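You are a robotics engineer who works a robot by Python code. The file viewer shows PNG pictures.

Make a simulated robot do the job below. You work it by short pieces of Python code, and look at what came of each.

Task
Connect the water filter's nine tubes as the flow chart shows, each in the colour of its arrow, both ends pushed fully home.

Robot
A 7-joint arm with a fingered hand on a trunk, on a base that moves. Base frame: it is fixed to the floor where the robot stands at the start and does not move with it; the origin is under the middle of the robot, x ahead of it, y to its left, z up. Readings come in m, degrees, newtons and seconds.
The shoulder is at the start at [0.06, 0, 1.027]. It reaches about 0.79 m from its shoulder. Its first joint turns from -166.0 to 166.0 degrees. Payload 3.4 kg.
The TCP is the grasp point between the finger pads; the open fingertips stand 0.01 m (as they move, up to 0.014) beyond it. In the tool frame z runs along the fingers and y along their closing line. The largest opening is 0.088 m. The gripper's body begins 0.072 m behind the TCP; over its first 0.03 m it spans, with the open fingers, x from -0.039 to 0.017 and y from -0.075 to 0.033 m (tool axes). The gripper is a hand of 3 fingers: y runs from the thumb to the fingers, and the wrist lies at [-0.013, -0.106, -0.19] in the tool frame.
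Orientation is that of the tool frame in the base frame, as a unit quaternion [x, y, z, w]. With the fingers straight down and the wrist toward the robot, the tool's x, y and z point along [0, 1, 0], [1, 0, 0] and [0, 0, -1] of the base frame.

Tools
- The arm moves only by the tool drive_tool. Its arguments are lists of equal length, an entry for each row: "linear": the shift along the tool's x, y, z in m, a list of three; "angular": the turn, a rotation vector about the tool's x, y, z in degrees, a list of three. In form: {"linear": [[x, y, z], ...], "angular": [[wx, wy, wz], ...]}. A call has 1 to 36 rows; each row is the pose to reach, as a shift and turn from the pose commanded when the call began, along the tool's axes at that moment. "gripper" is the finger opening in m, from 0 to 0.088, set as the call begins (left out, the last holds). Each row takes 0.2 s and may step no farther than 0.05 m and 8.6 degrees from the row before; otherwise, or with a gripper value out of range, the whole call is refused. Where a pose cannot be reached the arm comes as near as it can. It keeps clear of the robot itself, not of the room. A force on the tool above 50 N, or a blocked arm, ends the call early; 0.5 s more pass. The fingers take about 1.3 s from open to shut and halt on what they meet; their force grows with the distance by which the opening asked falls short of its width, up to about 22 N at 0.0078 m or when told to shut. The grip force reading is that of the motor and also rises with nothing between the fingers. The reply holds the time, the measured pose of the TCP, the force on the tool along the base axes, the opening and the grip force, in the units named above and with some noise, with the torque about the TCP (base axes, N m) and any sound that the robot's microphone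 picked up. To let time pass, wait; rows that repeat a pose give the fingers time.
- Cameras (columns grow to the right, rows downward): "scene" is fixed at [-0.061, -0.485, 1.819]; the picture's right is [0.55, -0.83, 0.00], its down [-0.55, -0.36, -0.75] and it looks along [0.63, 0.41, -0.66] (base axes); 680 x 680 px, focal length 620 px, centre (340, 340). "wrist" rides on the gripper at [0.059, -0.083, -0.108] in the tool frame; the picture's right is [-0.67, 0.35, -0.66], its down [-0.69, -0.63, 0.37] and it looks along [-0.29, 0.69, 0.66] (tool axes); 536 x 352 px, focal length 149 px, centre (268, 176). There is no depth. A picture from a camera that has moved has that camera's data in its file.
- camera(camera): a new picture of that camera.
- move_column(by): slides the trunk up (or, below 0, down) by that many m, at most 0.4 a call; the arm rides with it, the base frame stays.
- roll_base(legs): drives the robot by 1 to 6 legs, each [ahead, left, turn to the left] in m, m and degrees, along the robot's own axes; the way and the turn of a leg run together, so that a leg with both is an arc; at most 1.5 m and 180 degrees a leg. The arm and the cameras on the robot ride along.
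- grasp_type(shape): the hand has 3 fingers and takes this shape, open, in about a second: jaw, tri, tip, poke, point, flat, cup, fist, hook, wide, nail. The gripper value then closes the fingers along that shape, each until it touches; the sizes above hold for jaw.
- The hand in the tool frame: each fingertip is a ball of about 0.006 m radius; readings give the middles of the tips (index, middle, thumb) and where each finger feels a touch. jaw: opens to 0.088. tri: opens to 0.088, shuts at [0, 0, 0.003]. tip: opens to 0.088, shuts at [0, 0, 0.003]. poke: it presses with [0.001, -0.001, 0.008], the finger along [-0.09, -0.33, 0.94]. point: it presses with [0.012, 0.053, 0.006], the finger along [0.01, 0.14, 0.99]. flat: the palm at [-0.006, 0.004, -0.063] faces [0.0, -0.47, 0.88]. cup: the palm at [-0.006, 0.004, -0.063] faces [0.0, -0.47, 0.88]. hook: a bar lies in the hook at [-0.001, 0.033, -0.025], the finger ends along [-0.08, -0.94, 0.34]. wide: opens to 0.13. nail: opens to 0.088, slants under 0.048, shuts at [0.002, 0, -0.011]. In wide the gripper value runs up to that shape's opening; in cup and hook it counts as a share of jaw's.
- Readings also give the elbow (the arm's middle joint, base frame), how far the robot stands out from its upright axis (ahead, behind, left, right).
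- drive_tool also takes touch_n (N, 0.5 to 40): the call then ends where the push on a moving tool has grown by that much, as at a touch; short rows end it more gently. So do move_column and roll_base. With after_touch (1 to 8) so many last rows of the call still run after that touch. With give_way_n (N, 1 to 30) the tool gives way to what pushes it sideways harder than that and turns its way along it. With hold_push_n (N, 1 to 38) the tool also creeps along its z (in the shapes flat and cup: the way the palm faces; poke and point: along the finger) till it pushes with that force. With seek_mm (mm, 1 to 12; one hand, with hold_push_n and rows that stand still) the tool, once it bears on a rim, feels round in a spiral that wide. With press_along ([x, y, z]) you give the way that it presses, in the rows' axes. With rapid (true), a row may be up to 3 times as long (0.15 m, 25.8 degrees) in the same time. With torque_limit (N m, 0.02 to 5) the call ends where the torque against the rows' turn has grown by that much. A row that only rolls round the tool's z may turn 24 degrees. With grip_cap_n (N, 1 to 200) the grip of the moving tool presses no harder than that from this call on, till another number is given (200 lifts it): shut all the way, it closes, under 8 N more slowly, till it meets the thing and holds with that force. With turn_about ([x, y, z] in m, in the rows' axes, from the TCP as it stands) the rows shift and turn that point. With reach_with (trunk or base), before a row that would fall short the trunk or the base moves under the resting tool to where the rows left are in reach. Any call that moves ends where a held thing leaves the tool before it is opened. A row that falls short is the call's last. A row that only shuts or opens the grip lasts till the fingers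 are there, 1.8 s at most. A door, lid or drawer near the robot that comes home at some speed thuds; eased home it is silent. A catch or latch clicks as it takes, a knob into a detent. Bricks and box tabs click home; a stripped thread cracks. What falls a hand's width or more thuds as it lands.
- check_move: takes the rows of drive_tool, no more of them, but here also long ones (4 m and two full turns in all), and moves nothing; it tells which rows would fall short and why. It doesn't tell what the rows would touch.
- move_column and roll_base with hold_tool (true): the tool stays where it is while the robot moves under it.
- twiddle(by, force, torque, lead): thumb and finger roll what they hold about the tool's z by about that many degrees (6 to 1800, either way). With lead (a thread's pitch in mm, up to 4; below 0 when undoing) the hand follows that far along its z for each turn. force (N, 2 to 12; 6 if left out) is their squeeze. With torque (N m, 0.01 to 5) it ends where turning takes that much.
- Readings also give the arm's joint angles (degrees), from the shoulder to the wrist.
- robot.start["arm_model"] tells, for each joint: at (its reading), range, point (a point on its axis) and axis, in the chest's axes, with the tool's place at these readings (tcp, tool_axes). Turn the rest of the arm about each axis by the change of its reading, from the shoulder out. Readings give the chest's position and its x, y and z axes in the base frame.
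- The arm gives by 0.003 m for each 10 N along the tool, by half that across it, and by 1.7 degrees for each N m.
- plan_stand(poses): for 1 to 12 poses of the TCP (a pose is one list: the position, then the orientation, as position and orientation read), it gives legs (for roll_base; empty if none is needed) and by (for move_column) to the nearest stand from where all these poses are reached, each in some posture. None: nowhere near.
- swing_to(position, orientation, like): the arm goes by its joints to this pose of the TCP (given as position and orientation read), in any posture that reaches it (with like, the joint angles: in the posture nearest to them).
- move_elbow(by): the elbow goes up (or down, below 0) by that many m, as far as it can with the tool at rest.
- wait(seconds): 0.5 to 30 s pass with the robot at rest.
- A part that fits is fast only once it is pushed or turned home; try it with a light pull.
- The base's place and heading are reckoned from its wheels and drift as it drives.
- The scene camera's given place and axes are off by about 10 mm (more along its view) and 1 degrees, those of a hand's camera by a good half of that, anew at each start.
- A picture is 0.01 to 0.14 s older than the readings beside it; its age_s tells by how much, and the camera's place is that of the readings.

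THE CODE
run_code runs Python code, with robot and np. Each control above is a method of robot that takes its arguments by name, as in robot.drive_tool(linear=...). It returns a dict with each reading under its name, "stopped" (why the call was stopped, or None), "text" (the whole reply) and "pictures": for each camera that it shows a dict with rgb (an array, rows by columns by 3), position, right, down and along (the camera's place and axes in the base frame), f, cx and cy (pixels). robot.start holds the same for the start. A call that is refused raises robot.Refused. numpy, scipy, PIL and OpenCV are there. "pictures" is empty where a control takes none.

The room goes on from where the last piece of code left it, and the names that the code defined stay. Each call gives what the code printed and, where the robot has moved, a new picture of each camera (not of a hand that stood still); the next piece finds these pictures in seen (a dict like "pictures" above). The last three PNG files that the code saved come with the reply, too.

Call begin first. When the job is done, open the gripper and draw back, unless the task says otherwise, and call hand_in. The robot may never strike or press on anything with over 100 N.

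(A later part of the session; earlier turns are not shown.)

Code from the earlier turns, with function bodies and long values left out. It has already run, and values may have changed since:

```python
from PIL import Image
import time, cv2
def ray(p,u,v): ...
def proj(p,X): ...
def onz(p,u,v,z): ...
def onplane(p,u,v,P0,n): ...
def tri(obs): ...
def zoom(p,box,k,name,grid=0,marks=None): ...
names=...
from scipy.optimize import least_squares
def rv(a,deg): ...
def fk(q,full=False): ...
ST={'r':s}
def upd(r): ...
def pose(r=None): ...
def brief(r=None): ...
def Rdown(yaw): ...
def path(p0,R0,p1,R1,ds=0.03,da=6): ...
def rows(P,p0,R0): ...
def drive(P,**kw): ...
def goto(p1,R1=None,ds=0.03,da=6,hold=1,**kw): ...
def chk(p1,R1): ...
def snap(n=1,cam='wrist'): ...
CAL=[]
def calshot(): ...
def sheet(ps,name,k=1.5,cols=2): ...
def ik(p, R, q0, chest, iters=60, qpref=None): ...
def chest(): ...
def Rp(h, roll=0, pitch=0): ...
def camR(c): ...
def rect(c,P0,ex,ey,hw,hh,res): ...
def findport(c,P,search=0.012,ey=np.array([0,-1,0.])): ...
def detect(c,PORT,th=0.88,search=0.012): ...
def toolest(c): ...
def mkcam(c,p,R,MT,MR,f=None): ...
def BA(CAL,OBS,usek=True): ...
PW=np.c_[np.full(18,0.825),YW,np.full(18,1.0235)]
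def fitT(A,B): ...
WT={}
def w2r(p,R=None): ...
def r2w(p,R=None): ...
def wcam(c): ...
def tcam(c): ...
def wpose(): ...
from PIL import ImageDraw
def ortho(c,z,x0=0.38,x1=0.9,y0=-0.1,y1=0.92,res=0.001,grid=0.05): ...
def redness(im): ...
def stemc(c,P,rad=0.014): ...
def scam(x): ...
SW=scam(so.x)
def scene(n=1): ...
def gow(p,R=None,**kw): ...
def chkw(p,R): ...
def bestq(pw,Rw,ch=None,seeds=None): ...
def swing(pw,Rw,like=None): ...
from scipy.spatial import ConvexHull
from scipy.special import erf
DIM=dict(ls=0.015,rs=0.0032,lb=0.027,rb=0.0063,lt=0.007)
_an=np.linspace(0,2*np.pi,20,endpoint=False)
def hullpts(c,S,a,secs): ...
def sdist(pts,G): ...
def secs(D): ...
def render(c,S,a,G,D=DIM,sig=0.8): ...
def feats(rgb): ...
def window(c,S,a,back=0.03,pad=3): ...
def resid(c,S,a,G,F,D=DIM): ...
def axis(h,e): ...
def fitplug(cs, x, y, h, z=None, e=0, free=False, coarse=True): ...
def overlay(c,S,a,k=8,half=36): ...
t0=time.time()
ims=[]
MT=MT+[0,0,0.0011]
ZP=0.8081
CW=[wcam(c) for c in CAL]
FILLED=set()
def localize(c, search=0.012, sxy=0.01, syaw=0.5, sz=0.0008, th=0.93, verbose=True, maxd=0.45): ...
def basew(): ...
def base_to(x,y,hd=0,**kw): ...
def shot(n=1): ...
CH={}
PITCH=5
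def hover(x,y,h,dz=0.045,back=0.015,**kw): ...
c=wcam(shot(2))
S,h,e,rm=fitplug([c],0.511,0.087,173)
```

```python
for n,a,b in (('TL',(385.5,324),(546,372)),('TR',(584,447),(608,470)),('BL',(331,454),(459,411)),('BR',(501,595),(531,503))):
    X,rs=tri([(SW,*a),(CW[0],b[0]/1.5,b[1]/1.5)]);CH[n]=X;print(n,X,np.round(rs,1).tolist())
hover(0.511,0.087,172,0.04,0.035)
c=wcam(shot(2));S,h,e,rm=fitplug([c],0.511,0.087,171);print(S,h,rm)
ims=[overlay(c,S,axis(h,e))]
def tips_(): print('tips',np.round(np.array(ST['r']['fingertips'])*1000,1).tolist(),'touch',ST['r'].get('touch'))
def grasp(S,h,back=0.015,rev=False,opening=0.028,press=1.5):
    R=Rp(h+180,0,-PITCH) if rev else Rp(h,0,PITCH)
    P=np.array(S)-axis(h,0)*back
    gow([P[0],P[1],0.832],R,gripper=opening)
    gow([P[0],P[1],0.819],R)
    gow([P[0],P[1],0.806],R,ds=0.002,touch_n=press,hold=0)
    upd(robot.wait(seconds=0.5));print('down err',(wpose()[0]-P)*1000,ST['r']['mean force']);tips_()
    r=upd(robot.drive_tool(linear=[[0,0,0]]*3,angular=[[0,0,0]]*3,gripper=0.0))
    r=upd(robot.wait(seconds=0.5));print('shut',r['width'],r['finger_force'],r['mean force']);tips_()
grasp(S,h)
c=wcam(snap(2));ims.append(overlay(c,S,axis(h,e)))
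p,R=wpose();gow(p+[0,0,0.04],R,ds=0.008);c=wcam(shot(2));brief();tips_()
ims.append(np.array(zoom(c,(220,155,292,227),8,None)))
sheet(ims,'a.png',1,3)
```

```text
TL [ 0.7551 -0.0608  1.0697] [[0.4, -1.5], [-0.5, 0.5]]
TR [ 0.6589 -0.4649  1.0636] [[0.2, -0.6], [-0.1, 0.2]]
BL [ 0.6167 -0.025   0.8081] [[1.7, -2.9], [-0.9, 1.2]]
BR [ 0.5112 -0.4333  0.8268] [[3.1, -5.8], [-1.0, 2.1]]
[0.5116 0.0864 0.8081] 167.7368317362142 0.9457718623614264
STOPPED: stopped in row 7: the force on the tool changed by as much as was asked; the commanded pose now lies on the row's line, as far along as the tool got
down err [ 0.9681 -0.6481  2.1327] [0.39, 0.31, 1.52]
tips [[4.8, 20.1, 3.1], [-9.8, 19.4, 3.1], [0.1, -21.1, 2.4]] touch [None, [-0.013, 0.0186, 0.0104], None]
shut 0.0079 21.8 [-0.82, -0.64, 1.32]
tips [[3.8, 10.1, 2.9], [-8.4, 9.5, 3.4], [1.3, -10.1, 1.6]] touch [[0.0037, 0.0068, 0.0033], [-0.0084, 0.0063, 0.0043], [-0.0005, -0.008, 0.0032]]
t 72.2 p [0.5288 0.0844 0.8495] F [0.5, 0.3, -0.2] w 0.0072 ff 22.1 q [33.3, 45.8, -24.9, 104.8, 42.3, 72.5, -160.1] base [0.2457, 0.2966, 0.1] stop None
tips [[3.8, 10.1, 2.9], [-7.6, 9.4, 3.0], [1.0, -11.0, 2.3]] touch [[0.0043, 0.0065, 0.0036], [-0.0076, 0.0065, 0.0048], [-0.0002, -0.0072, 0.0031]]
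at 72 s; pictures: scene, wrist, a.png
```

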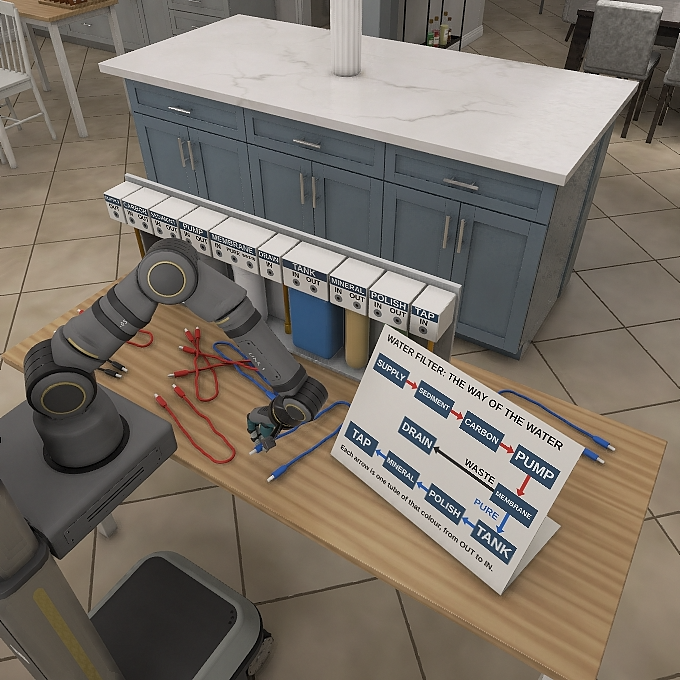

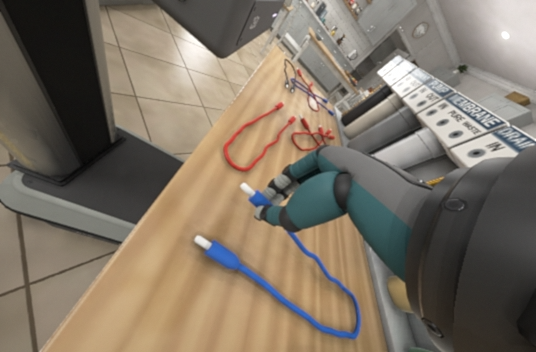

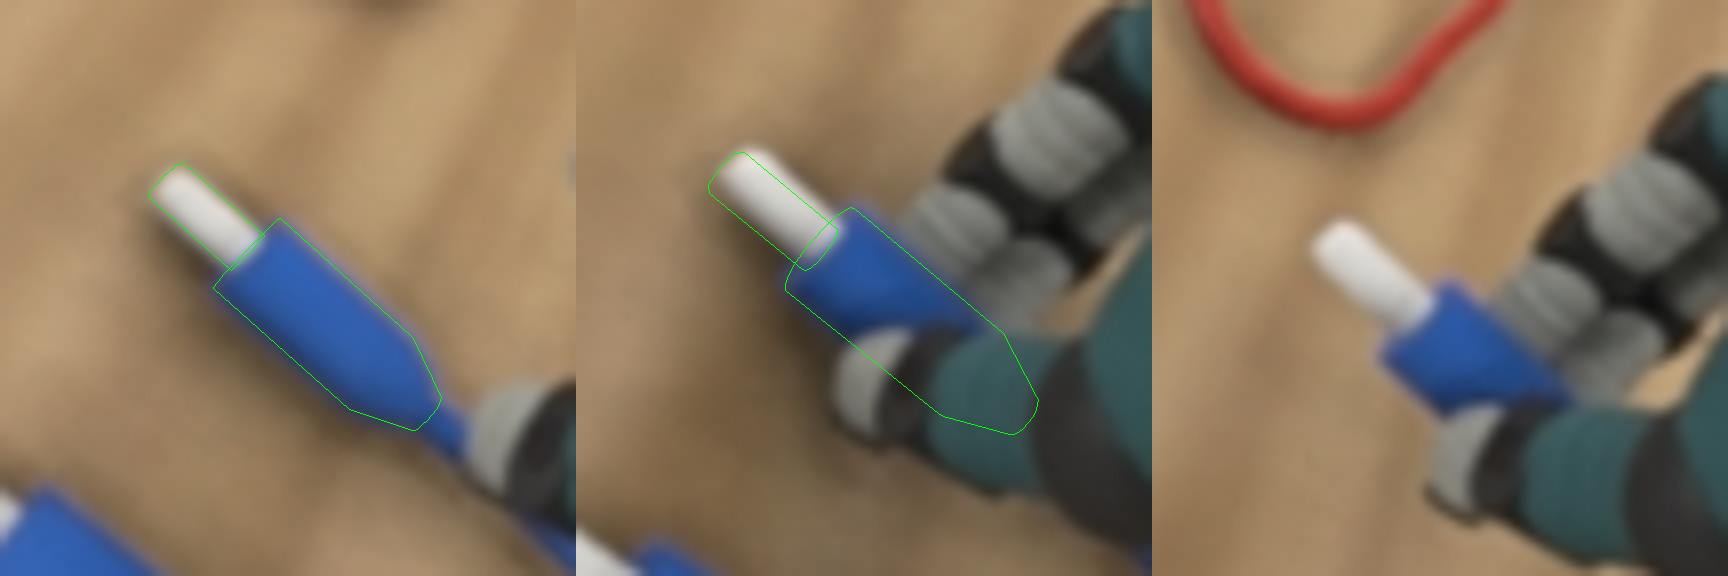

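```python
def inhand(c,x0=0.015,show=None):
    ct=tcam(c);ft=np.array(ST['r']['fingertips'])
    fy=np.interp(ft[2,0],[ft[1,0],ft[0,0]],[ft[1,1],ft[0,1]]);y0=(fy+ft[2,1])/2*1000+0.4
    yaw0=np.degrees(np.arctan2(ft[0,1]-ft[1,1],ft[0,0]-ft[1,0]))*0.5
    def mk(w):
        a=axis(w[3],w[4]);return np.array([0,w[1],w[2]])/1000+a*w[0]/1000,a
    best=None
    for v in ([x0*1000,y0,3,yaw0,PITCH],[x0*1000-3,y0,3,yaw0,PITCH-12],[x0*1000+3,y0,3,yaw0,PITCH+12]):
        v=np.array(v,float)
        for pad in (5,3.5,3):
            W=window(ct,*mk(v),back=0.003,pad=pad)
            so=least_squares(lambda w:np.r_[resid(ct,*mk(w),*W)/25,(w[1]-y0)/0.15,(w[2]-3)/2,(w[3]-yaw0)/0.6,(w[4]-PITCH)/10],v,loss='soft_l1',max_nfev=30);v=so.x
        ms,mb=render(ct,*mk(v),W[0]);sc=np.mean(so.fun**2)/np.var(W[1],axis=0).sum()*625*3
        if best is None or sc<best[0]:best=(sc,v)
    v=best[1];S,a=mk(v);print('inhand: back %.1f y %.1f z %.1f yaw %.1f pitch %.1f'%tuple(v),'score %.2f'%best[0],'tip',((S+a*DIM['ls'])*1000).round(1))
    return S,a,overlay(ct,S,a)
Sh,ah,im0=inhand(c)
gow([0.55,0.13,0.98],Rp(150,0,5),ds=0.02);
gow([0.58,0.18,1.02],Rp(75,0,5),ds=0.02);brief()
gow([0.62,0.2,1.022],Rp(0,0,5),ds=0.02);c=shot(2);brief();tips_();print(ST['r']['elbow'],ST['r']['mean force'])
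Sh,ah,im1=inhand(c);localize(c)
sheet([im0,im1],'a.png',1,2)
```

```text
inhand: back 15.9 y -0.1 z 3.2 yaw 2.2 pitch 2.5 score 0.05 tip [31.2  1.1  4.6]
OFF TARGET [ 0.0002 -0.0052  0.    ] 4.798991131939037
t 77.6 p [0.5806 0.1742 1.0211] F [-0.2, 0.5, 0.1] w 0.0076 ff 22.3 q [25.4, -20.2, -12.6, 146.8, 38.4, 26.6, -57.6] base [0.2457, 0.2966, 0.1] stop None
OFF TARGET [-0.0373 -0.0254 -0.0029] 77.11514687520273
t 79.1 p [0.5832 0.1748 1.0198] F [0.9, 0.0, -1.0] w 0.0076 ff 22.2 q [26.9, -20.3, -9.5, 146.8, 36.6, 25.0, -52.1] base [0.2457, 0.2966, 0.1] stop None
tips [[5.0, 9.1, 3.1], [-9.5, 9.1, 1.7], [-0.2, -10.9, 1.3]] touch [[0.0054, 0.0062, 0.0033], [-0.0094, 0.0051, 0.0035], [-0.0005, -0.0072, 0.0029]]
[0.252, 0.318, 1.37] [-0.22, 0.19, -0.47]
inhand: back 14.9 y -0.5 z 3.2 yaw 0.8 pitch 1.2 score 0.06 tip [30.3 -0.1  3.8]
loc ['WASTE', 'DRAIN', 'TNK_I', 'TNK_O', 'MIN_I', 'MIN_O'] d(mm,deg) [ 1.6   1.16 -1.61 -0.09] rms 0.35 WT 0.37 [ 0.0032 -0.0028 -0.0005]
at 79 s; pictures: scene, wrist, a.png
```

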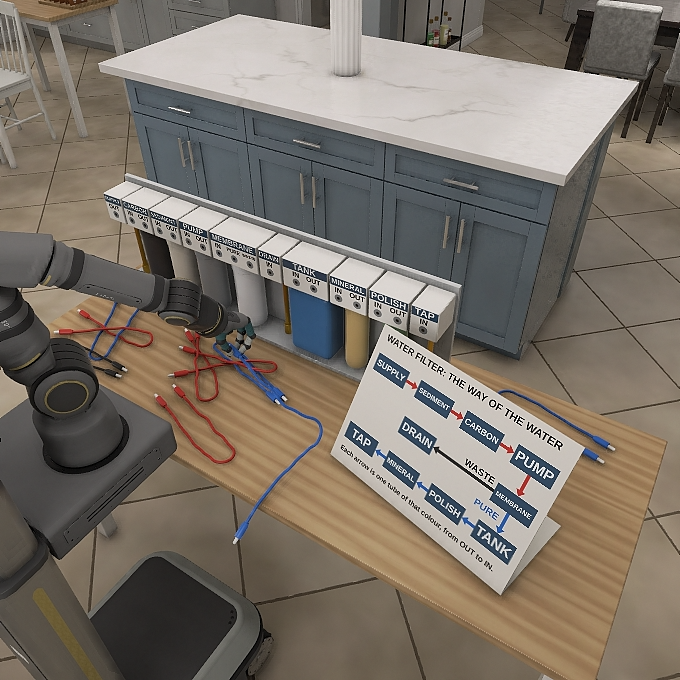

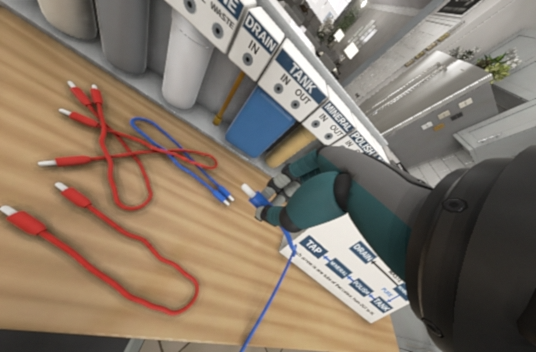

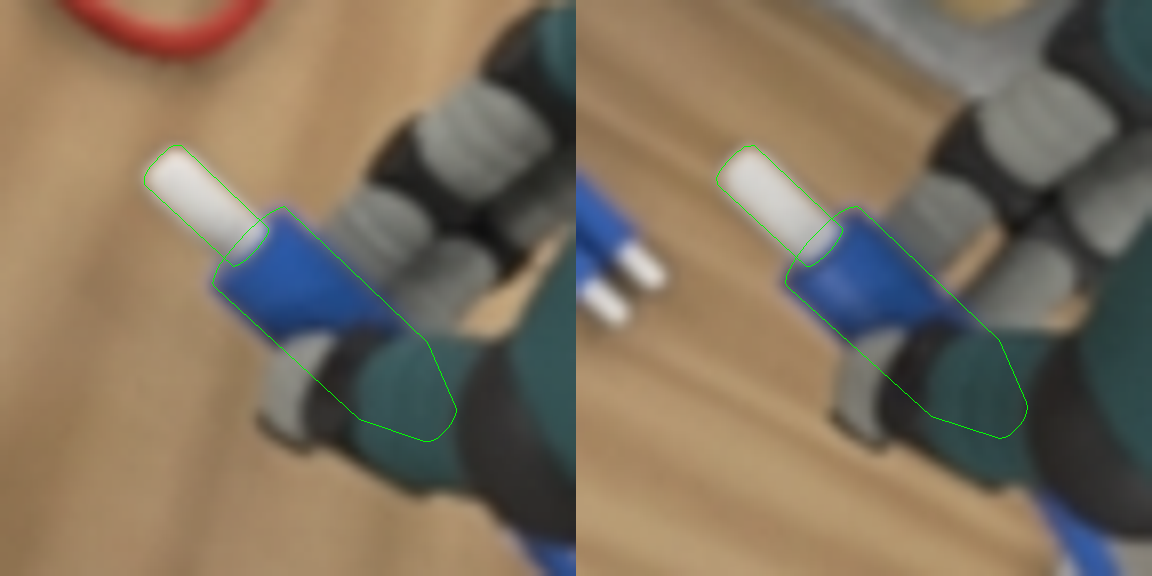

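```python
class Abort(Exception):pass
def gow(p,R=None,check=True,**kw):
    if R is None:R=wpose()[1]
    if check:
        t=chkw(p,R)
        if not t.startswith('every'):raise Abort(t)
    r=goto(*w2r(p,R),**kw)
    if r['stopped'] and 'touch_n' not in kw:raise Abort(r['stopped'])
    return r
gow([0.65,0.18,1.022],Rp(70,0,5),ds=0.02);brief()
gow([0.68,0.2,1.022],Rp(0,0,5),ds=0.02);c=shot(2);brief();tips_();print(ST['r']['elbow'],ST['r']['mean force'])
Sh,ah,im1=inhand(c);localize(c)
sheet([im1],'a.png',1,1)
```

```text
t 81.4 p [0.6528 0.1819 1.0219] F [0.3, 0.0, -0.2] w 0.0076 ff 22.1 q [30.7, -8.5, 5.9, 136.4, 26.6, 17.4, -25.9] base [0.2457, 0.2966, 0.1] stop None
STOPPED: stopped in row 10: the held thing left the tool; the commanded pose is now the measured one
Traceback (most recent call last):
  File "code24", line 12, in <module>
    gow([0.68,0.2,1.022],Rp(0,0,5),ds=0.02);c=shot(2);brief();tips_();print(ST['r']['elbow'],ST['r']['mean force'])
    ~~~^^^^^^^^^^^^^^^^^^^^^^^^^^^^^^^^^^^^
  File "code24", line 9, in gow
    if r['stopped'] and 'touch_n' not in kw:raise Abort(r['stopped'])
                                            ^^^^^^^^^^^^^^^^^^^^^^^^^
Abort: stopped in row 10: the held thing left the tool; the commanded pose is now the measured one
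at 84 s; pictures: scene, wrist
```

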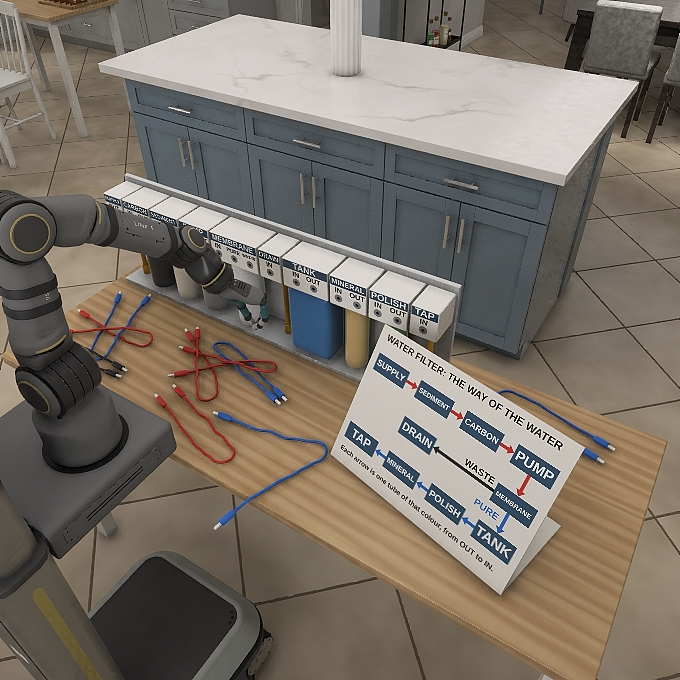

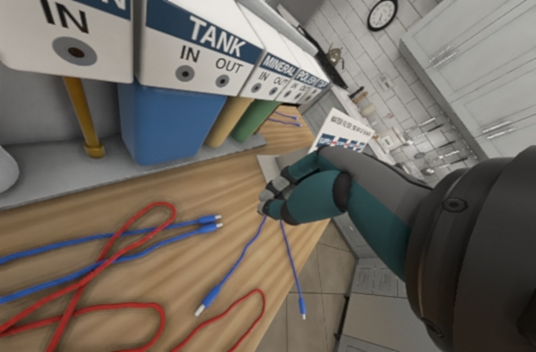

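```python
print(ST['r']['text'])
gow([0.66,0.2,1.0],Rp(30,0,0))
def grip(w,n=3,**kw):
    return upd(robot.drive_tool(linear=[[0,0,0]]*n,angular=[[0,0,0]]*n,gripper=w,**kw))
ims=[]
for sh in ('jaw','tri','nail'):
    upd(robot.grasp_type(shape=sh))
    for w in (0.024,0.012,0.0):
        grip(w);c=shot();print(sh,w,ST['r']['width'],ST['r']['finger_force']);tips_()
        ims.append(np.array(zoom(c,(225,140,345,260),4.5,None)))
sheet(ims,'a.png',1,3)
```

```text
time: 84.0
position: [0.6699, 0.1951, 1.0208]
orientation: [0.976, 0.213, 0.039, -0.01]
wrist_force: [0.7, 0.4, 0.4]
ft_torque: [-0.03, 0.02, -0.04]
width: 0.0
finger_force: 5.3
shape: jaw
fingertips: [[0.0054, 0.0066, 0.0031], [-0.0095, 0.0033, 0.0029], [-0.0004, -0.0037, 0.0023]]
joint angles: [85.2, -4.5, 79.9, 128.8, -44.1, 37.7, 94.8]
elbow: [0.3366, 0.313, 1.3752]
joints allow a turn about the tool's z of: [160.0, -30.0]
trunk travel left (down, up): [-0.585, 0.005]
robot x, y, heading: [0.2456, 0.2966, 0.1]
stands out: [0.45, 0.269, 0.276, 0.276]
chest position: [0.2447, 0.2977, 1.1116]
chest axes: [[1.0, 0.0048, 0.0007], [-0.0048, 1.0, -0.0013], [-0.0007, 0.0013, 1.0]]
heard: thud
stopped in row 10: the held thing left the tool; the commanded pose is now the measured one
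jaw 0.024 0.0243 0.1
tips [[3.9, 18.2, 4.3], [-8.3, 18.4, 3.0], [0.2, -19.5, 1.9]] touch None
jaw 0.012 0.012 0.0
tips [[5.4, 11.6, 3.1], [-9.4, 12.6, 3.6], [-0.6, -13.4, 3.1]] touch None
jaw 0.0 0.0 22.0
tips [[5.1, 1.5, 3.1], [-6.1, 0.4, 1.7], [0.3, -1.0, 1.1]] touch None
tri 0.024 0.0238 0.0
tips [[6.8, 18.5, 4.2], [-7.2, 18.6, 2.2], [-0.5, -19.6, 1.5]] touch None
tri 0.012 0.012 0.0
tips [[7.3, 12.5, 3.3], [-6.6, 11.8, 3.3], [-0.4, -13.4, 3.6]] touch None
tri 0.0 0.0 21.6
tips [[6.9, -0.8, 1.0], [-8.4, -6.1, -1.1], [0.3, 9.2, -2.1]] touch None
nail 0.024 0.0244 0.2
tips [[1.3, 18.2, -9.6], [-8.6, -2.7, -39.0], [1.9, -17.2, -11.7]] touch None
nail 0.012 0.0118 0.1
tips [[2.0, 12.0, -9.6], [-6.8, -3.0, -38.7], [1.7, -12.4, -10.6]] touch None
nail 0.0 0.0 21.5
tips [[4.1, 1.6, -10.3], [-6.9, -2.9, -48.4], [1.7, -5.2, -11.8]] touch None
at 106 s; pictures: scene, wrist, a.png
```

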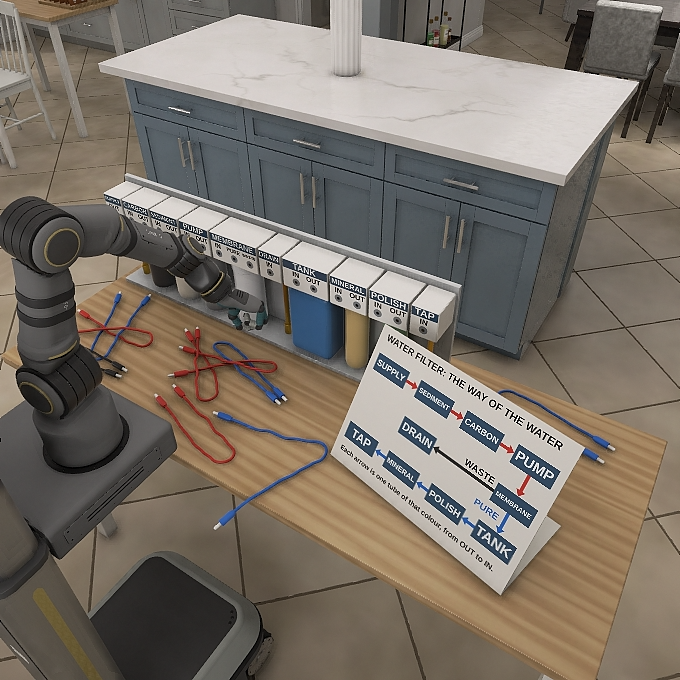

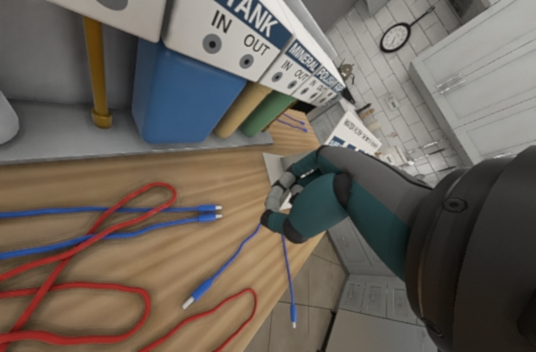

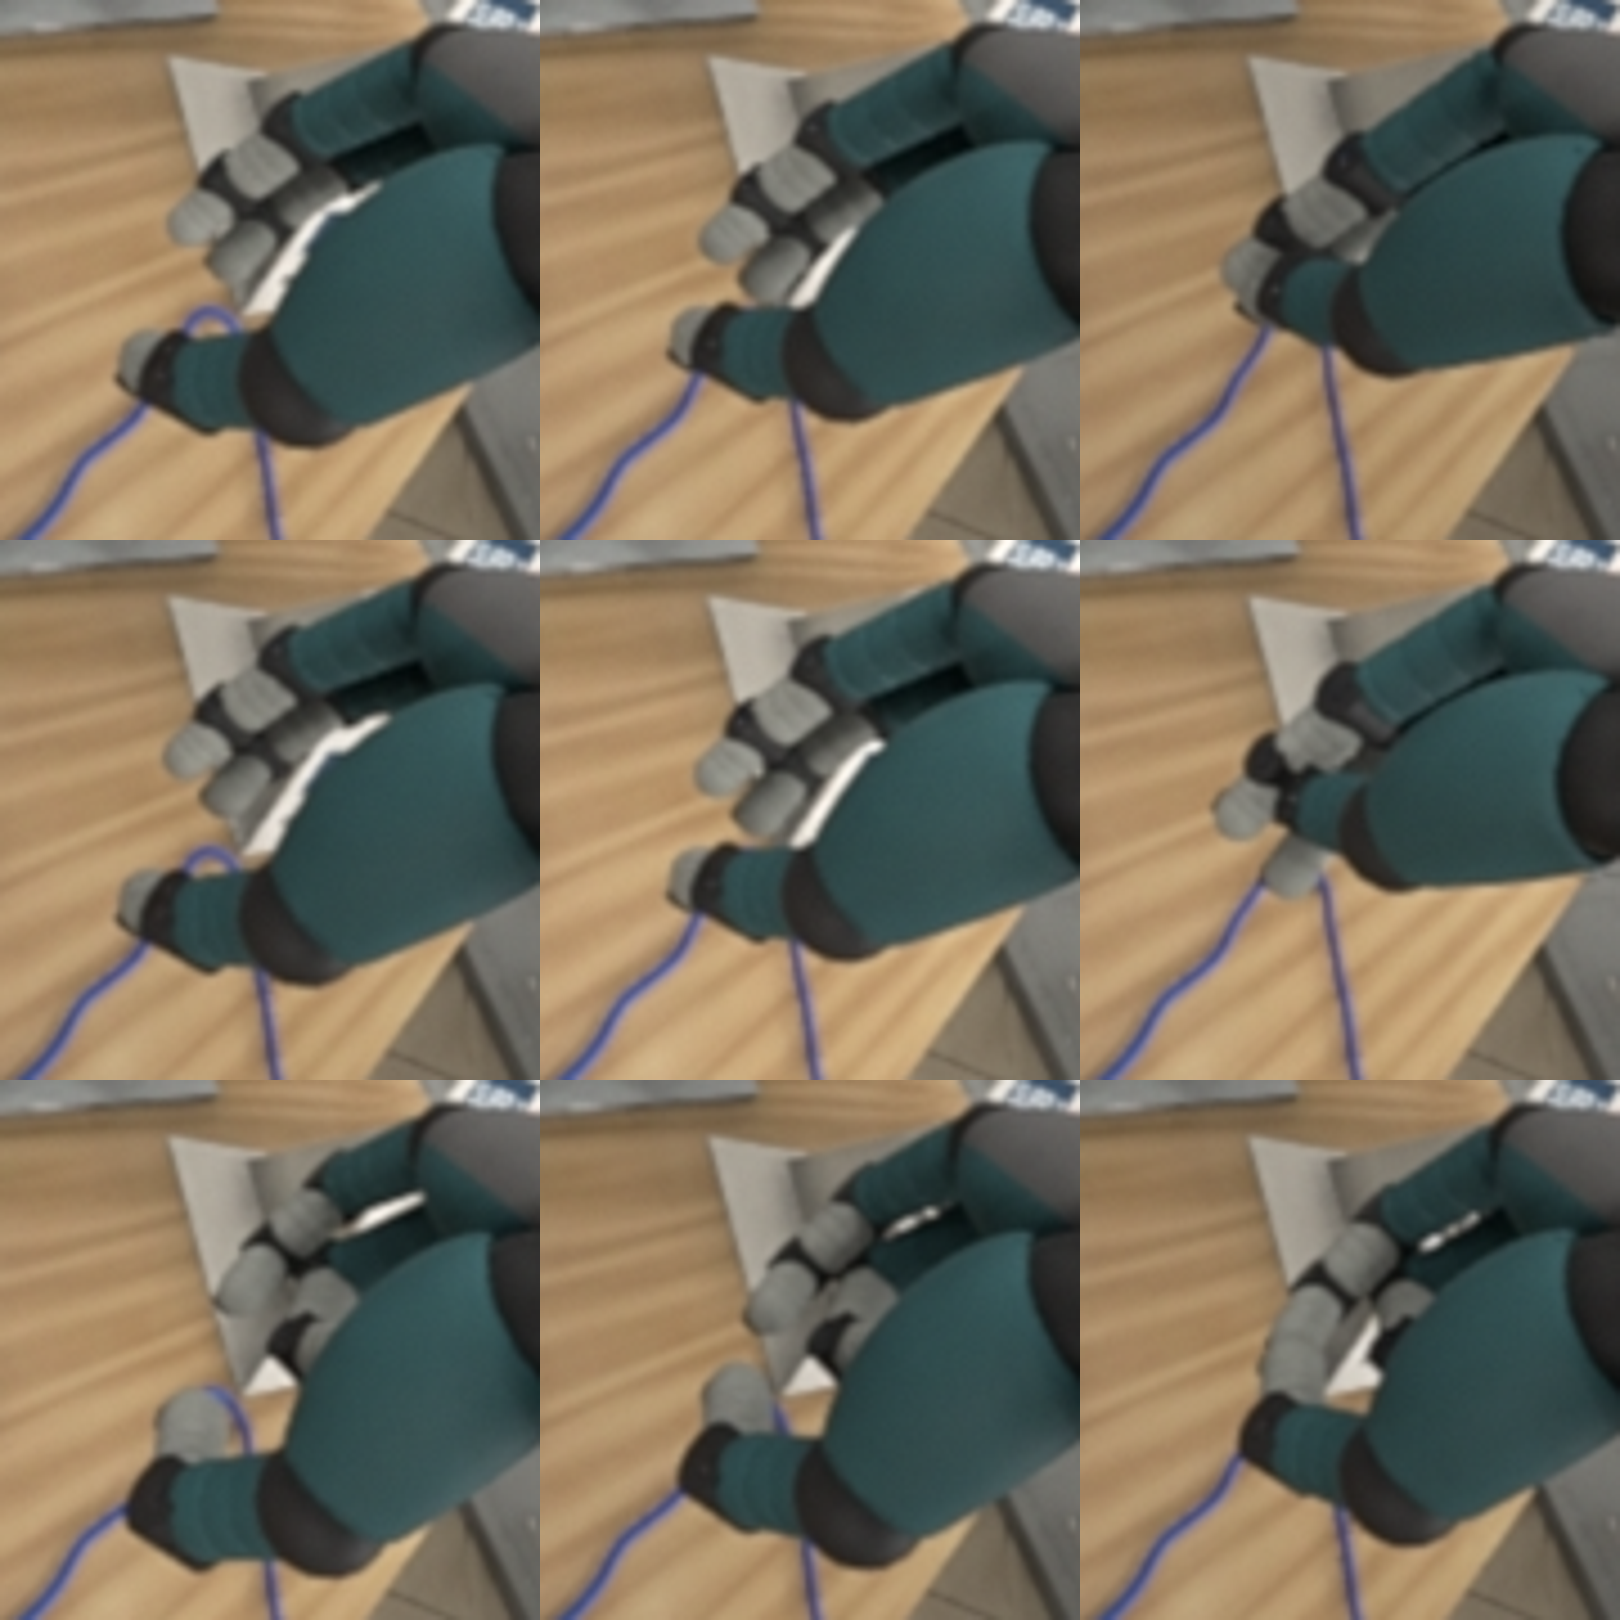

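```python
upd(robot.grasp_type(shape='jaw'));grip(0.028)
def qan(pw,Rw,bx,by,hd=0,zs=None):
    # elbow-up estimate: returns elbow bend, wrist bend, shoulder pitch, hand yaw relative to arm plane
    zs=zs or ST['r']['chest position'][2]
    sh=np.array([bx,by,zs])+axis(hd,0)*0.06;w=np.array(pw)+Rw@np.array([-0.013,-0.106,-0.19]);d=w-sh;L=np.linalg.norm(d)
    a,b=0.263,0.312
    if L>a+b-1e-4 or L<0.1:return None
    q4=np.degrees(np.arccos((L*L-a*a-b*b)/(2*a*b)));el=np.degrees(np.arcsin(d[2]/L));az=np.degrees(np.arctan2(d[1],d[0]))
    up=el+np.degrees(np.arccos((a*a+L*L-b*b)/(2*a*L)));f=axis(az,up-q4);hx=Rw@np.array([0,0.6,0.8])
    return q4,np.degrees(np.arccos(f@hx)),90-up,(np.degrees(np.arctan2(Rw[1,1],Rw[0,1]))-az+180)%360-180
def score(pw,Rw,bx,by,hd=0):
    q=qan(pw,Rw,bx,by,hd)
    if q is None:return -100
    return min(q[0]-30,140-q[0],q[1]-8,112-q[1],q[2]+10,(135-abs(q[3]))*0.7)
def stand(poses,xmax=0.245,hd=0):
    b=basew();best=None
    for bx in np.arange(0.0,xmax+1e-6,0.035):
        for by in np.arange(-0.6,1.0,0.025):
            if (by>0.47 or by<-0.25) and bx>0.18:continue
            sc=min(min(score(p,R,bx,by,hd) for p,R in poses),28)-8*np.hypot(bx-b[0],by-b[1])
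            if best is None or sc>best[0]:best=(sc,bx,by)
    print('stand',np.round(best,3),[np.round(qan(p,R,best[1],best[2],hd)).tolist() if qan(p,R,best[1],best[2],hd) else None for p,R in poses]);return best[1:]
c=wcam(shot(2))
Image.fromarray(ortho(c,ZP,0.36,0.85,-0.1,0.55,0.0006)).save('a.png')
stand([([0.58,0.25,0.81],Rp(65)),([0.68,0.2,1.02],Rp(0))])
stand([([0.58,0.25,0.81],Rp(65)),([0.68,0.2,1.02],Rp(0)),([0.81,0.2,1.02],Rp(0))])
```

```text
stand [18.474  0.175  0.175] [[120.0, 29.0, 44.0, -49.0], [73.0, 83.0, 37.0, -107.0]]
stand [12.98   0.245  0.45 ] [[126.0, 26.0, 43.0, 19.0], [92.0, 56.0, 25.0, -68.0], [50.0, 71.0, 52.0, -74.0]]
at 110 s; pictures: scene, wrist, a.png
```

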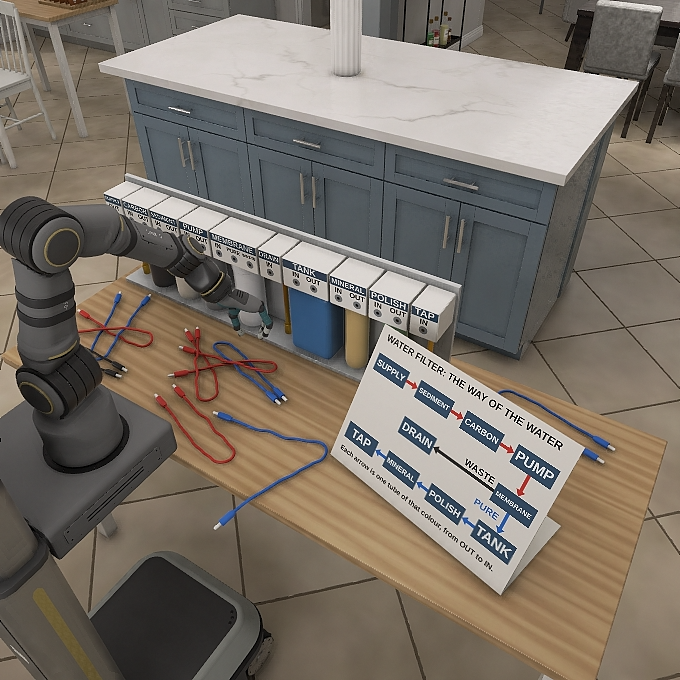

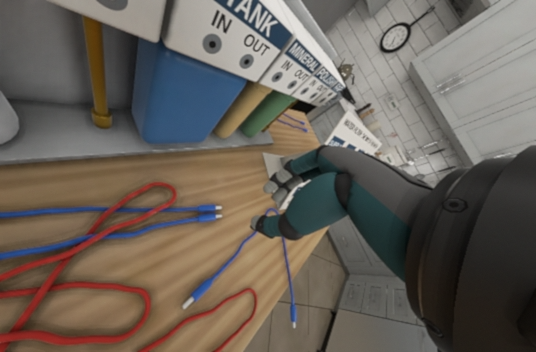

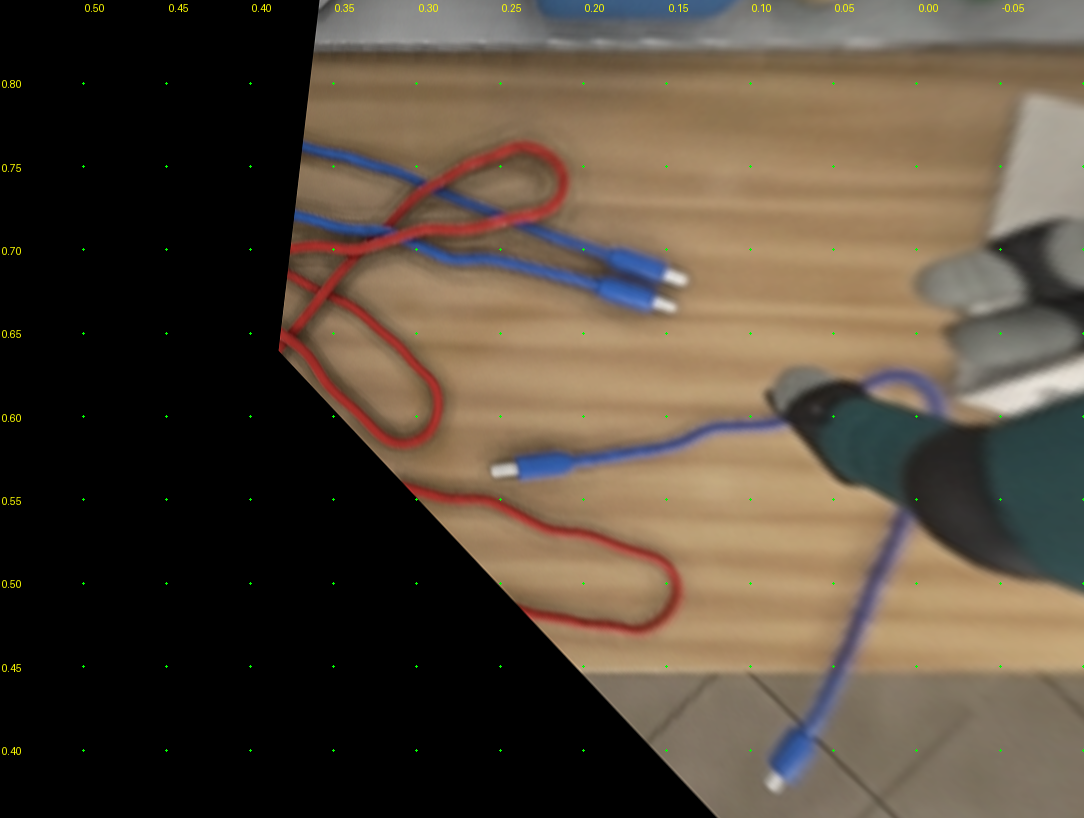

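```python
bx,by=stand([([0.57,0.225,0.81],Rp(96)),([0.6,0.2,0.98],Rp(96))])
base_to(bx,by)
swing([0.58,0.225,0.98],Rp(96));brief()
c=shot();localize(c)
PITCH=0
hover(0.569,0.24,96,0.04,0.035);brief()
c=wcam(shot(2));S,h,e,rm=fitplug([c],0.569,0.24,96);print(S,h,rm)
ims=[overlay(c,S,axis(h,e))]
def grasp(S,h,back=0.013,rev=False,opening=0.026,press=7,cap=10):
    R=Rp(h+180,0,-PITCH) if rev else Rp(h,0,PITCH)
    P=np.array(S)-axis(h,0)*back
    gow([P[0],P[1],0.835],R,gripper=opening)
    gow([P[0],P[1],0.819],R)
    gow([P[0],P[1],0.803],R,ds=0.002,touch_n=press,hold=0)
    upd(robot.wait(seconds=0.5));print('down err',(wpose()[0]-P)*1000,ST['r']['mean force']);tips_()
    r=upd(robot.drive_tool(linear=[[0,0,0]]*5,angular=[[0,0,0]]*5,gripper=0.0,grip_cap_n=cap,hold_push_n=press))
    r=upd(robot.wait(seconds=0.5));print('shut',r['width'],r['finger_force'],r['mean force'],(wpose()[0]-P)*1000);tips_()
grasp(S,h)
p,R=wpose();gow(p+[0,0,0.025],R,ds=0.005)
for i in range(4):
    c=shot(1);brief();tips_();Sh,ah,im=inhand(c,0.013);ims.append(im)
    if i<3:upd(robot.wait(seconds=10))
sheet(ims,'a.png',1,3)
```

```text
stand [25.907  0.175  0.55 ] [[83.0, 37.0, 59.0, 63.0], [74.0, 52.0, 42.0, 61.0]]
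base [ 0.175  0.543 -0.068] None
t 115.5 p [0.5809 0.2258 0.9805] F [0.3, -0.2, 1.1] w 0.0275 ff 0.2 q [85.9, 33.1, 39.2, 99.4, 19.6, 36.4, -75.4] base [0.1748, 0.5413, 0.3] stop None
loc ['MEM_I', 'PURE', 'WASTE', 'DRAIN', 'TNK_I'] d(mm,deg) [-1.03 -0.41  1.21  0.04] rms 0.33 WT 0.41 [ 0.0024 -0.0037  0.0007]
t 117.5 p [0.5749 0.2063 0.847 ] F [-0.6, -0.9, 0.6] w 0.0275 ff 0.1 q [85.0, 54.8, 35.7, 94.8, 16.3, 24.4, -85.7] base [0.1748, 0.5413, 0.3] stop None
[0.571  0.2406 0.8081] 96.44527102798574 0.7844168319491717
STOPPED: stopped in row 8: the force on the tool changed by as much as was asked; the commanded pose now lies on the row's line, as far along as the tool got
down err [ 0.6459 -0.334   1.5373] [0.4, 0.29, 1.73]
tips [[4.9, 19.6, 3.8], [-9.3, 18.7, 2.4], [-0.2, -19.1, 1.7]] touch [[0.0082, 0.0204, 0.01], None, None]
shut 0.0083 10.3 [-1.16, -0.72, 5.61] [-0.9484  0.4774  1.0373]
tips [[4.8, 9.5, 2.6], [-9.0, 11.0, 2.8], [0.1, -10.9, 3.0]] touch [[0.0052, 0.008, 0.0032], [-0.0089, 0.0069, 0.0027], [0.0011, -0.0107, 0.0056]]
t 127.3 p [0.5751 0.2285 0.8333] F [-0.7, 0.1, 0.2] w 0.0082 ff 10.1 q [85.4, 55.4, 36.8, 99.3, 16.0, 19.5, -86.6] base [0.1748, 0.5413, 0.3] stop None
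tips [[4.8, 9.5, 2.6], [-9.0, 11.0, 2.8], [0.1, -10.9, 3.0]] touch [[0.0046, 0.0062, 0.0028], [-0.0088, 0.007, 0.0035], [-0.0007, -0.0064, 0.0027]]
inhand: back 13.0 y -0.1 z 2.2 yaw -2.6 pitch -3.6 score 0.07 tip [28.4 -1.3  0.4]
t 137.8 p [0.5751 0.2285 0.8332] F [0.3, -1.1, -0.1] w 0.0082 ff 10.4 q [85.4, 55.4, 36.8, 99.3, 16.0, 19.5, -86.6] base [0.1748, 0.5413, 0.3] stop None
tips [[4.8, 9.5, 2.6], [-9.0, 11.0, 2.8], [0.1, -10.9, 3.0]] touch [[0.0053, 0.0076, 0.0032], [-0.0097, 0.0062, 0.003], [-0.0004, -0.0069, 0.0027]]
inhand: back 13.2 y -0.1 z 2.3 yaw -2.3 pitch -3.6 score 0.08 tip [28.5 -1.2  0.5]
t 148.3 p [0.575  0.2285 0.8332] F [0.6, -0.4, -1.2] w 0.0076 ff 9.9 q [85.4, 55.4, 36.8, 99.3, 16.0, 19.5, -86.6] base [0.1748, 0.5413, 0.3] stop None
tips [[4.8, 9.5, 2.6], [-10.9, 9.0, 3.0], [-0.7, -12.9, 2.9]] touch [[0.005, 0.0058, 0.0034], [-0.0099, 0.0062, 0.003], [-0.0007, -0.008, 0.0029]]
inhand: back 12.6 y -1.4 z 1.0 yaw 1.0 pitch 0.7 score 0.07 tip [28.  -0.9  1.4]
t 158.8 p [0.5751 0.2285 0.8332] F [0.6, 0.2, -0.2] w 0.0077 ff 9.9 q [85.4, 55.4, 36.8, 99.3, 16.0, 19.5, -86.6] base [0.1748, 0.5413, 0.3] stop None
tips [[4.7, 11.2, 3.0], [-10.9, 9.0, 3.0], [0.3, -12.4, 3.4]] touch [[0.0051, 0.0056, 0.0029], [-0.0098, 0.0059, 0.0029], [0.0001, -0.0072, 0.0029]]
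inhand: back 12.3 y -0.5 z 2.2 yaw 3.9 pitch 2.5 score 0.07 tip [27.6  1.3  3.4]
at 159 s; pictures: scene, wrist, a.png
```

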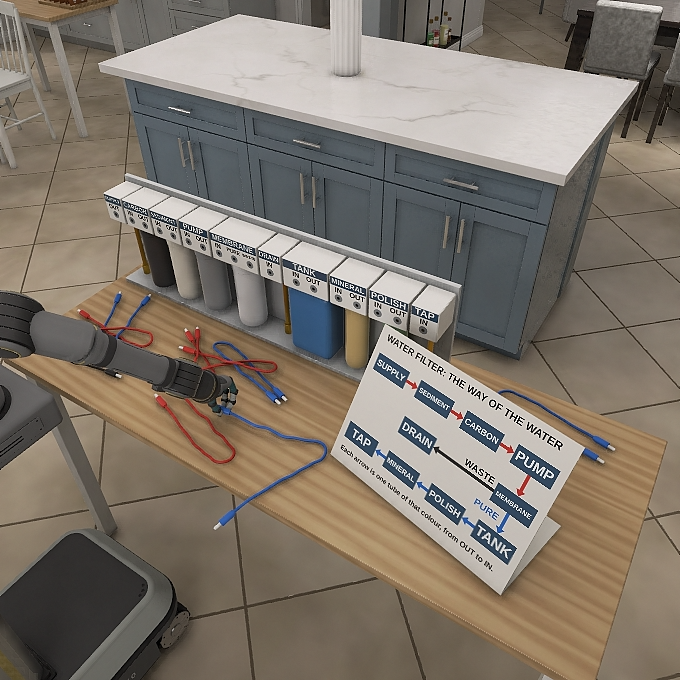

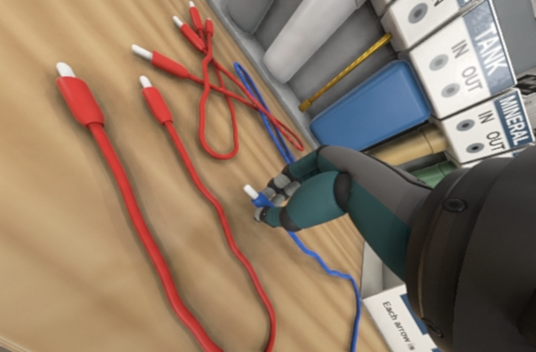

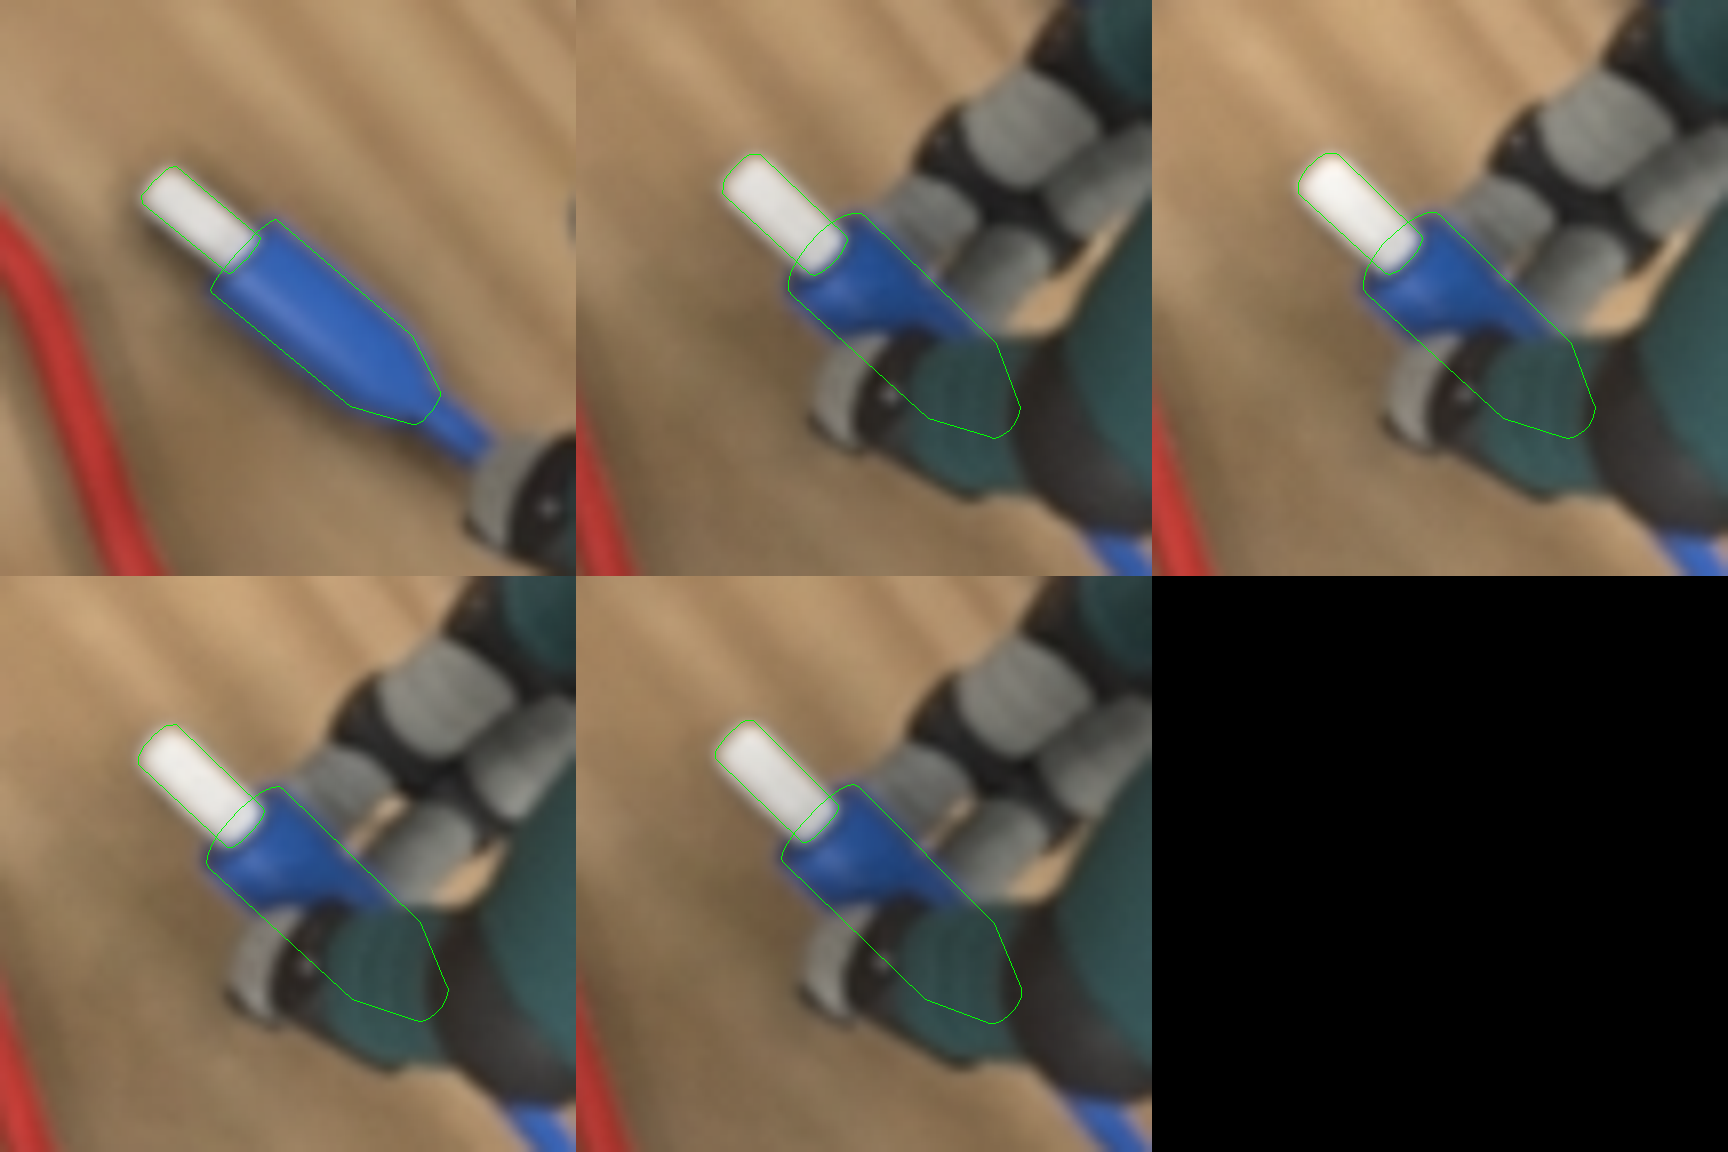

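```python
def putdown(open_=0.026):
    p,R=wpose();gow([p[0],p[1],0.82],R,ds=0.01);gow([p[0],p[1],0.806],R,ds=0.002,touch_n=1.5,hold=0);grip(open_,4)
    gow([p[0],p[1],0.86],R,ds=0.015)
putdown()
gow([0.58,0.21,0.92],Rp(96))
base_to(0.245,0.46,hold_tool=True);brief()
def inhand(c,x0=0.012,nt=0,rev=False):
    ct=tcam(c);y0=-0.4;yaw0=0.5
    def mk(w):
        a=axis(w[3],w[4]);return np.array([0,w[1],w[2]])/1000+a*w[0]/1000,a
    best=None
    for v in ([x0*1000,y0,2.3,yaw0,PITCH],[x0*1000-3,y0,2.3,yaw0,PITCH-12],[x0*1000+3,y0,2.3,yaw0,PITCH+12]):
        v=np.array(v,float)
        for pad in (5,3):
            W=window(ct,*mk(v),back=0.003,pad=pad)
            so=least_squares(lambda w:np.r_[resid(ct,*mk(w),*W)/40,(w[1]-y0)/0.2,(w[2]-2.3)/1,(w[3]-yaw0)/0.5,(w[4]-PITCH)/4],v,loss='soft_l1',max_nfev=15);v=so.x
        sc=np.mean(so.fun**2)/np.var(W[1],axis=0).sum()*1600*3
        if best is None or sc<best[0]:best=(sc,v)
        if sc<0.1:break
    v=best[1];S,a=mk(v);print('inhand: back %.1f y %.1f z %.1f yaw %.1f pitch %.1f'%tuple(v),'score %.2f'%best[0],'tip',((S+a*DIM['ls'])*1000).round(1))
    return S,a,overlay(ct,S,a)
def findplug(x,y,h,rev=False):
    hover(x,y,h,0.04,0.035)
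    c=shot(2);localize(c);c=wcam(c);S,h,e,rm=fitplug([c],x,y,h);print('plug',S,h,rm)
    return S,h,overlay(c,S,axis(h,e))
S,h,im=findplug(0.571,0.24,96);ims=[im]
grasp(S,h,back=0.012,cap=9)
p,R=wpose();gow(p+[0,0,0.03],R,ds=0.008)
c=shot();Sh,ah,im=inhand(c);ims.append(im)
gow([0.64,0.2,0.98],Rp(70),ds=0.02);brief()
gow([0.70,0.2015,1.025],Rp(0),ds=0.02);c=shot();brief();tips_()
Sh,ah,im=inhand(c);ims.append(im);localize(c)
sheet(ims,'a.png',1,3)
```

```text
STOPPED: stopped in row 7: the force on the tool changed by as much as was asked; the commanded pose now lies on the row's line, as far along as the tool got
base [ 0.247  0.459 -0.007] None
t 168.5 p [0.5816 0.2085 0.9199] F [-0.5, 1.0, 1.1] w 0.0262 ff 0.0 q [107.3, 31.2, 53.6, 125.6, 25.8, 21.3, -90.8] base [0.2461, 0.4567, 0.4] stop None
loc ['TNK_I', 'TNK_O', 'MIN_I', 'MIN_O'] d(mm,deg) [ 1.6   1.8  -0.69  0.02] rms 0.42 WT 0.43 [ 0.004  -0.0022 -0.    ]
plug [0.571  0.2392 0.8081] 95.21715339647994 0.8061982905881029
STOPPED: stopped in row 8: the force on the tool changed by as much as was asked; the commanded pose now lies on the row's line, as far along as the tool got
down err [-0.4084 -1.1833  1.9252] [-0.17, -0.29, 0.75]
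tips [[5.3, 18.5, 2.0], [-9.0, 19.3, 2.6], [-0.6, -20.0, 2.5]] touch [[0.0077, 0.0202, 0.0102], None, None]
shut 0.0097 8.7 [-0.49, -0.68, 6.33] [-0.1069 -0.9856  1.6252]
tips [[5.8, 7.9, 2.9], [-9.3, 8.7, 3.3], [0.0, -12.0, 1.9]] touch [[0.0054, 0.0056, 0.0054], [-0.0096, 0.0046, 0.0026], [0.0007, -0.0111, 0.0051]]
inhand: back 11.5 y -0.5 z 3.0 yaw 0.5 pitch -0.2 score 0.07 tip [26.9 -0.2  2.9]
t 182.9 p [0.6404 0.2028 0.9801] F [-0.4, -0.1, -0.4] w 0.0085 ff 8.9 q [81.1, 13.5, 38.1, 123.4, 31.5, 14.2, -54.7] base [0.2459, 0.4569, 0.4] stop None
t 186.5 p [0.7041 0.2058 1.027 ] F [-0.2, 0.1, 0.4] w 0.0069 ff 8.6 q [-1.4, 23.6, -27.1, 98.5, -31.6, 48.9, 86.1] base [0.2459, 0.4569, 0.4] stop None
tips [[4.6, 9.3, 4.2], [-9.2, 9.2, 3.9], [-0.3, -12.6, 2.7]] touch [[0.0051, 0.0049, 0.0025], [-0.0088, 0.0052, 0.0049], [0.0003, -0.0088, 0.0031]]
inhand: back 11.2 y -0.5 z 3.4 yaw 0.4 pitch -13.1 score 0.13 tip [25.9 -0.3 -2.6]
loc ['TNK_I', 'TNK_O', 'MIN_I', 'MIN_O', 'POL_I'] d(mm,deg) [0.66 0.2  0.77 0.37] rms 0.61 WT 0.8 [ 0.0054 -0.0073  0.0007]
at 187 s; pictures: scene, wrist, a.png
```

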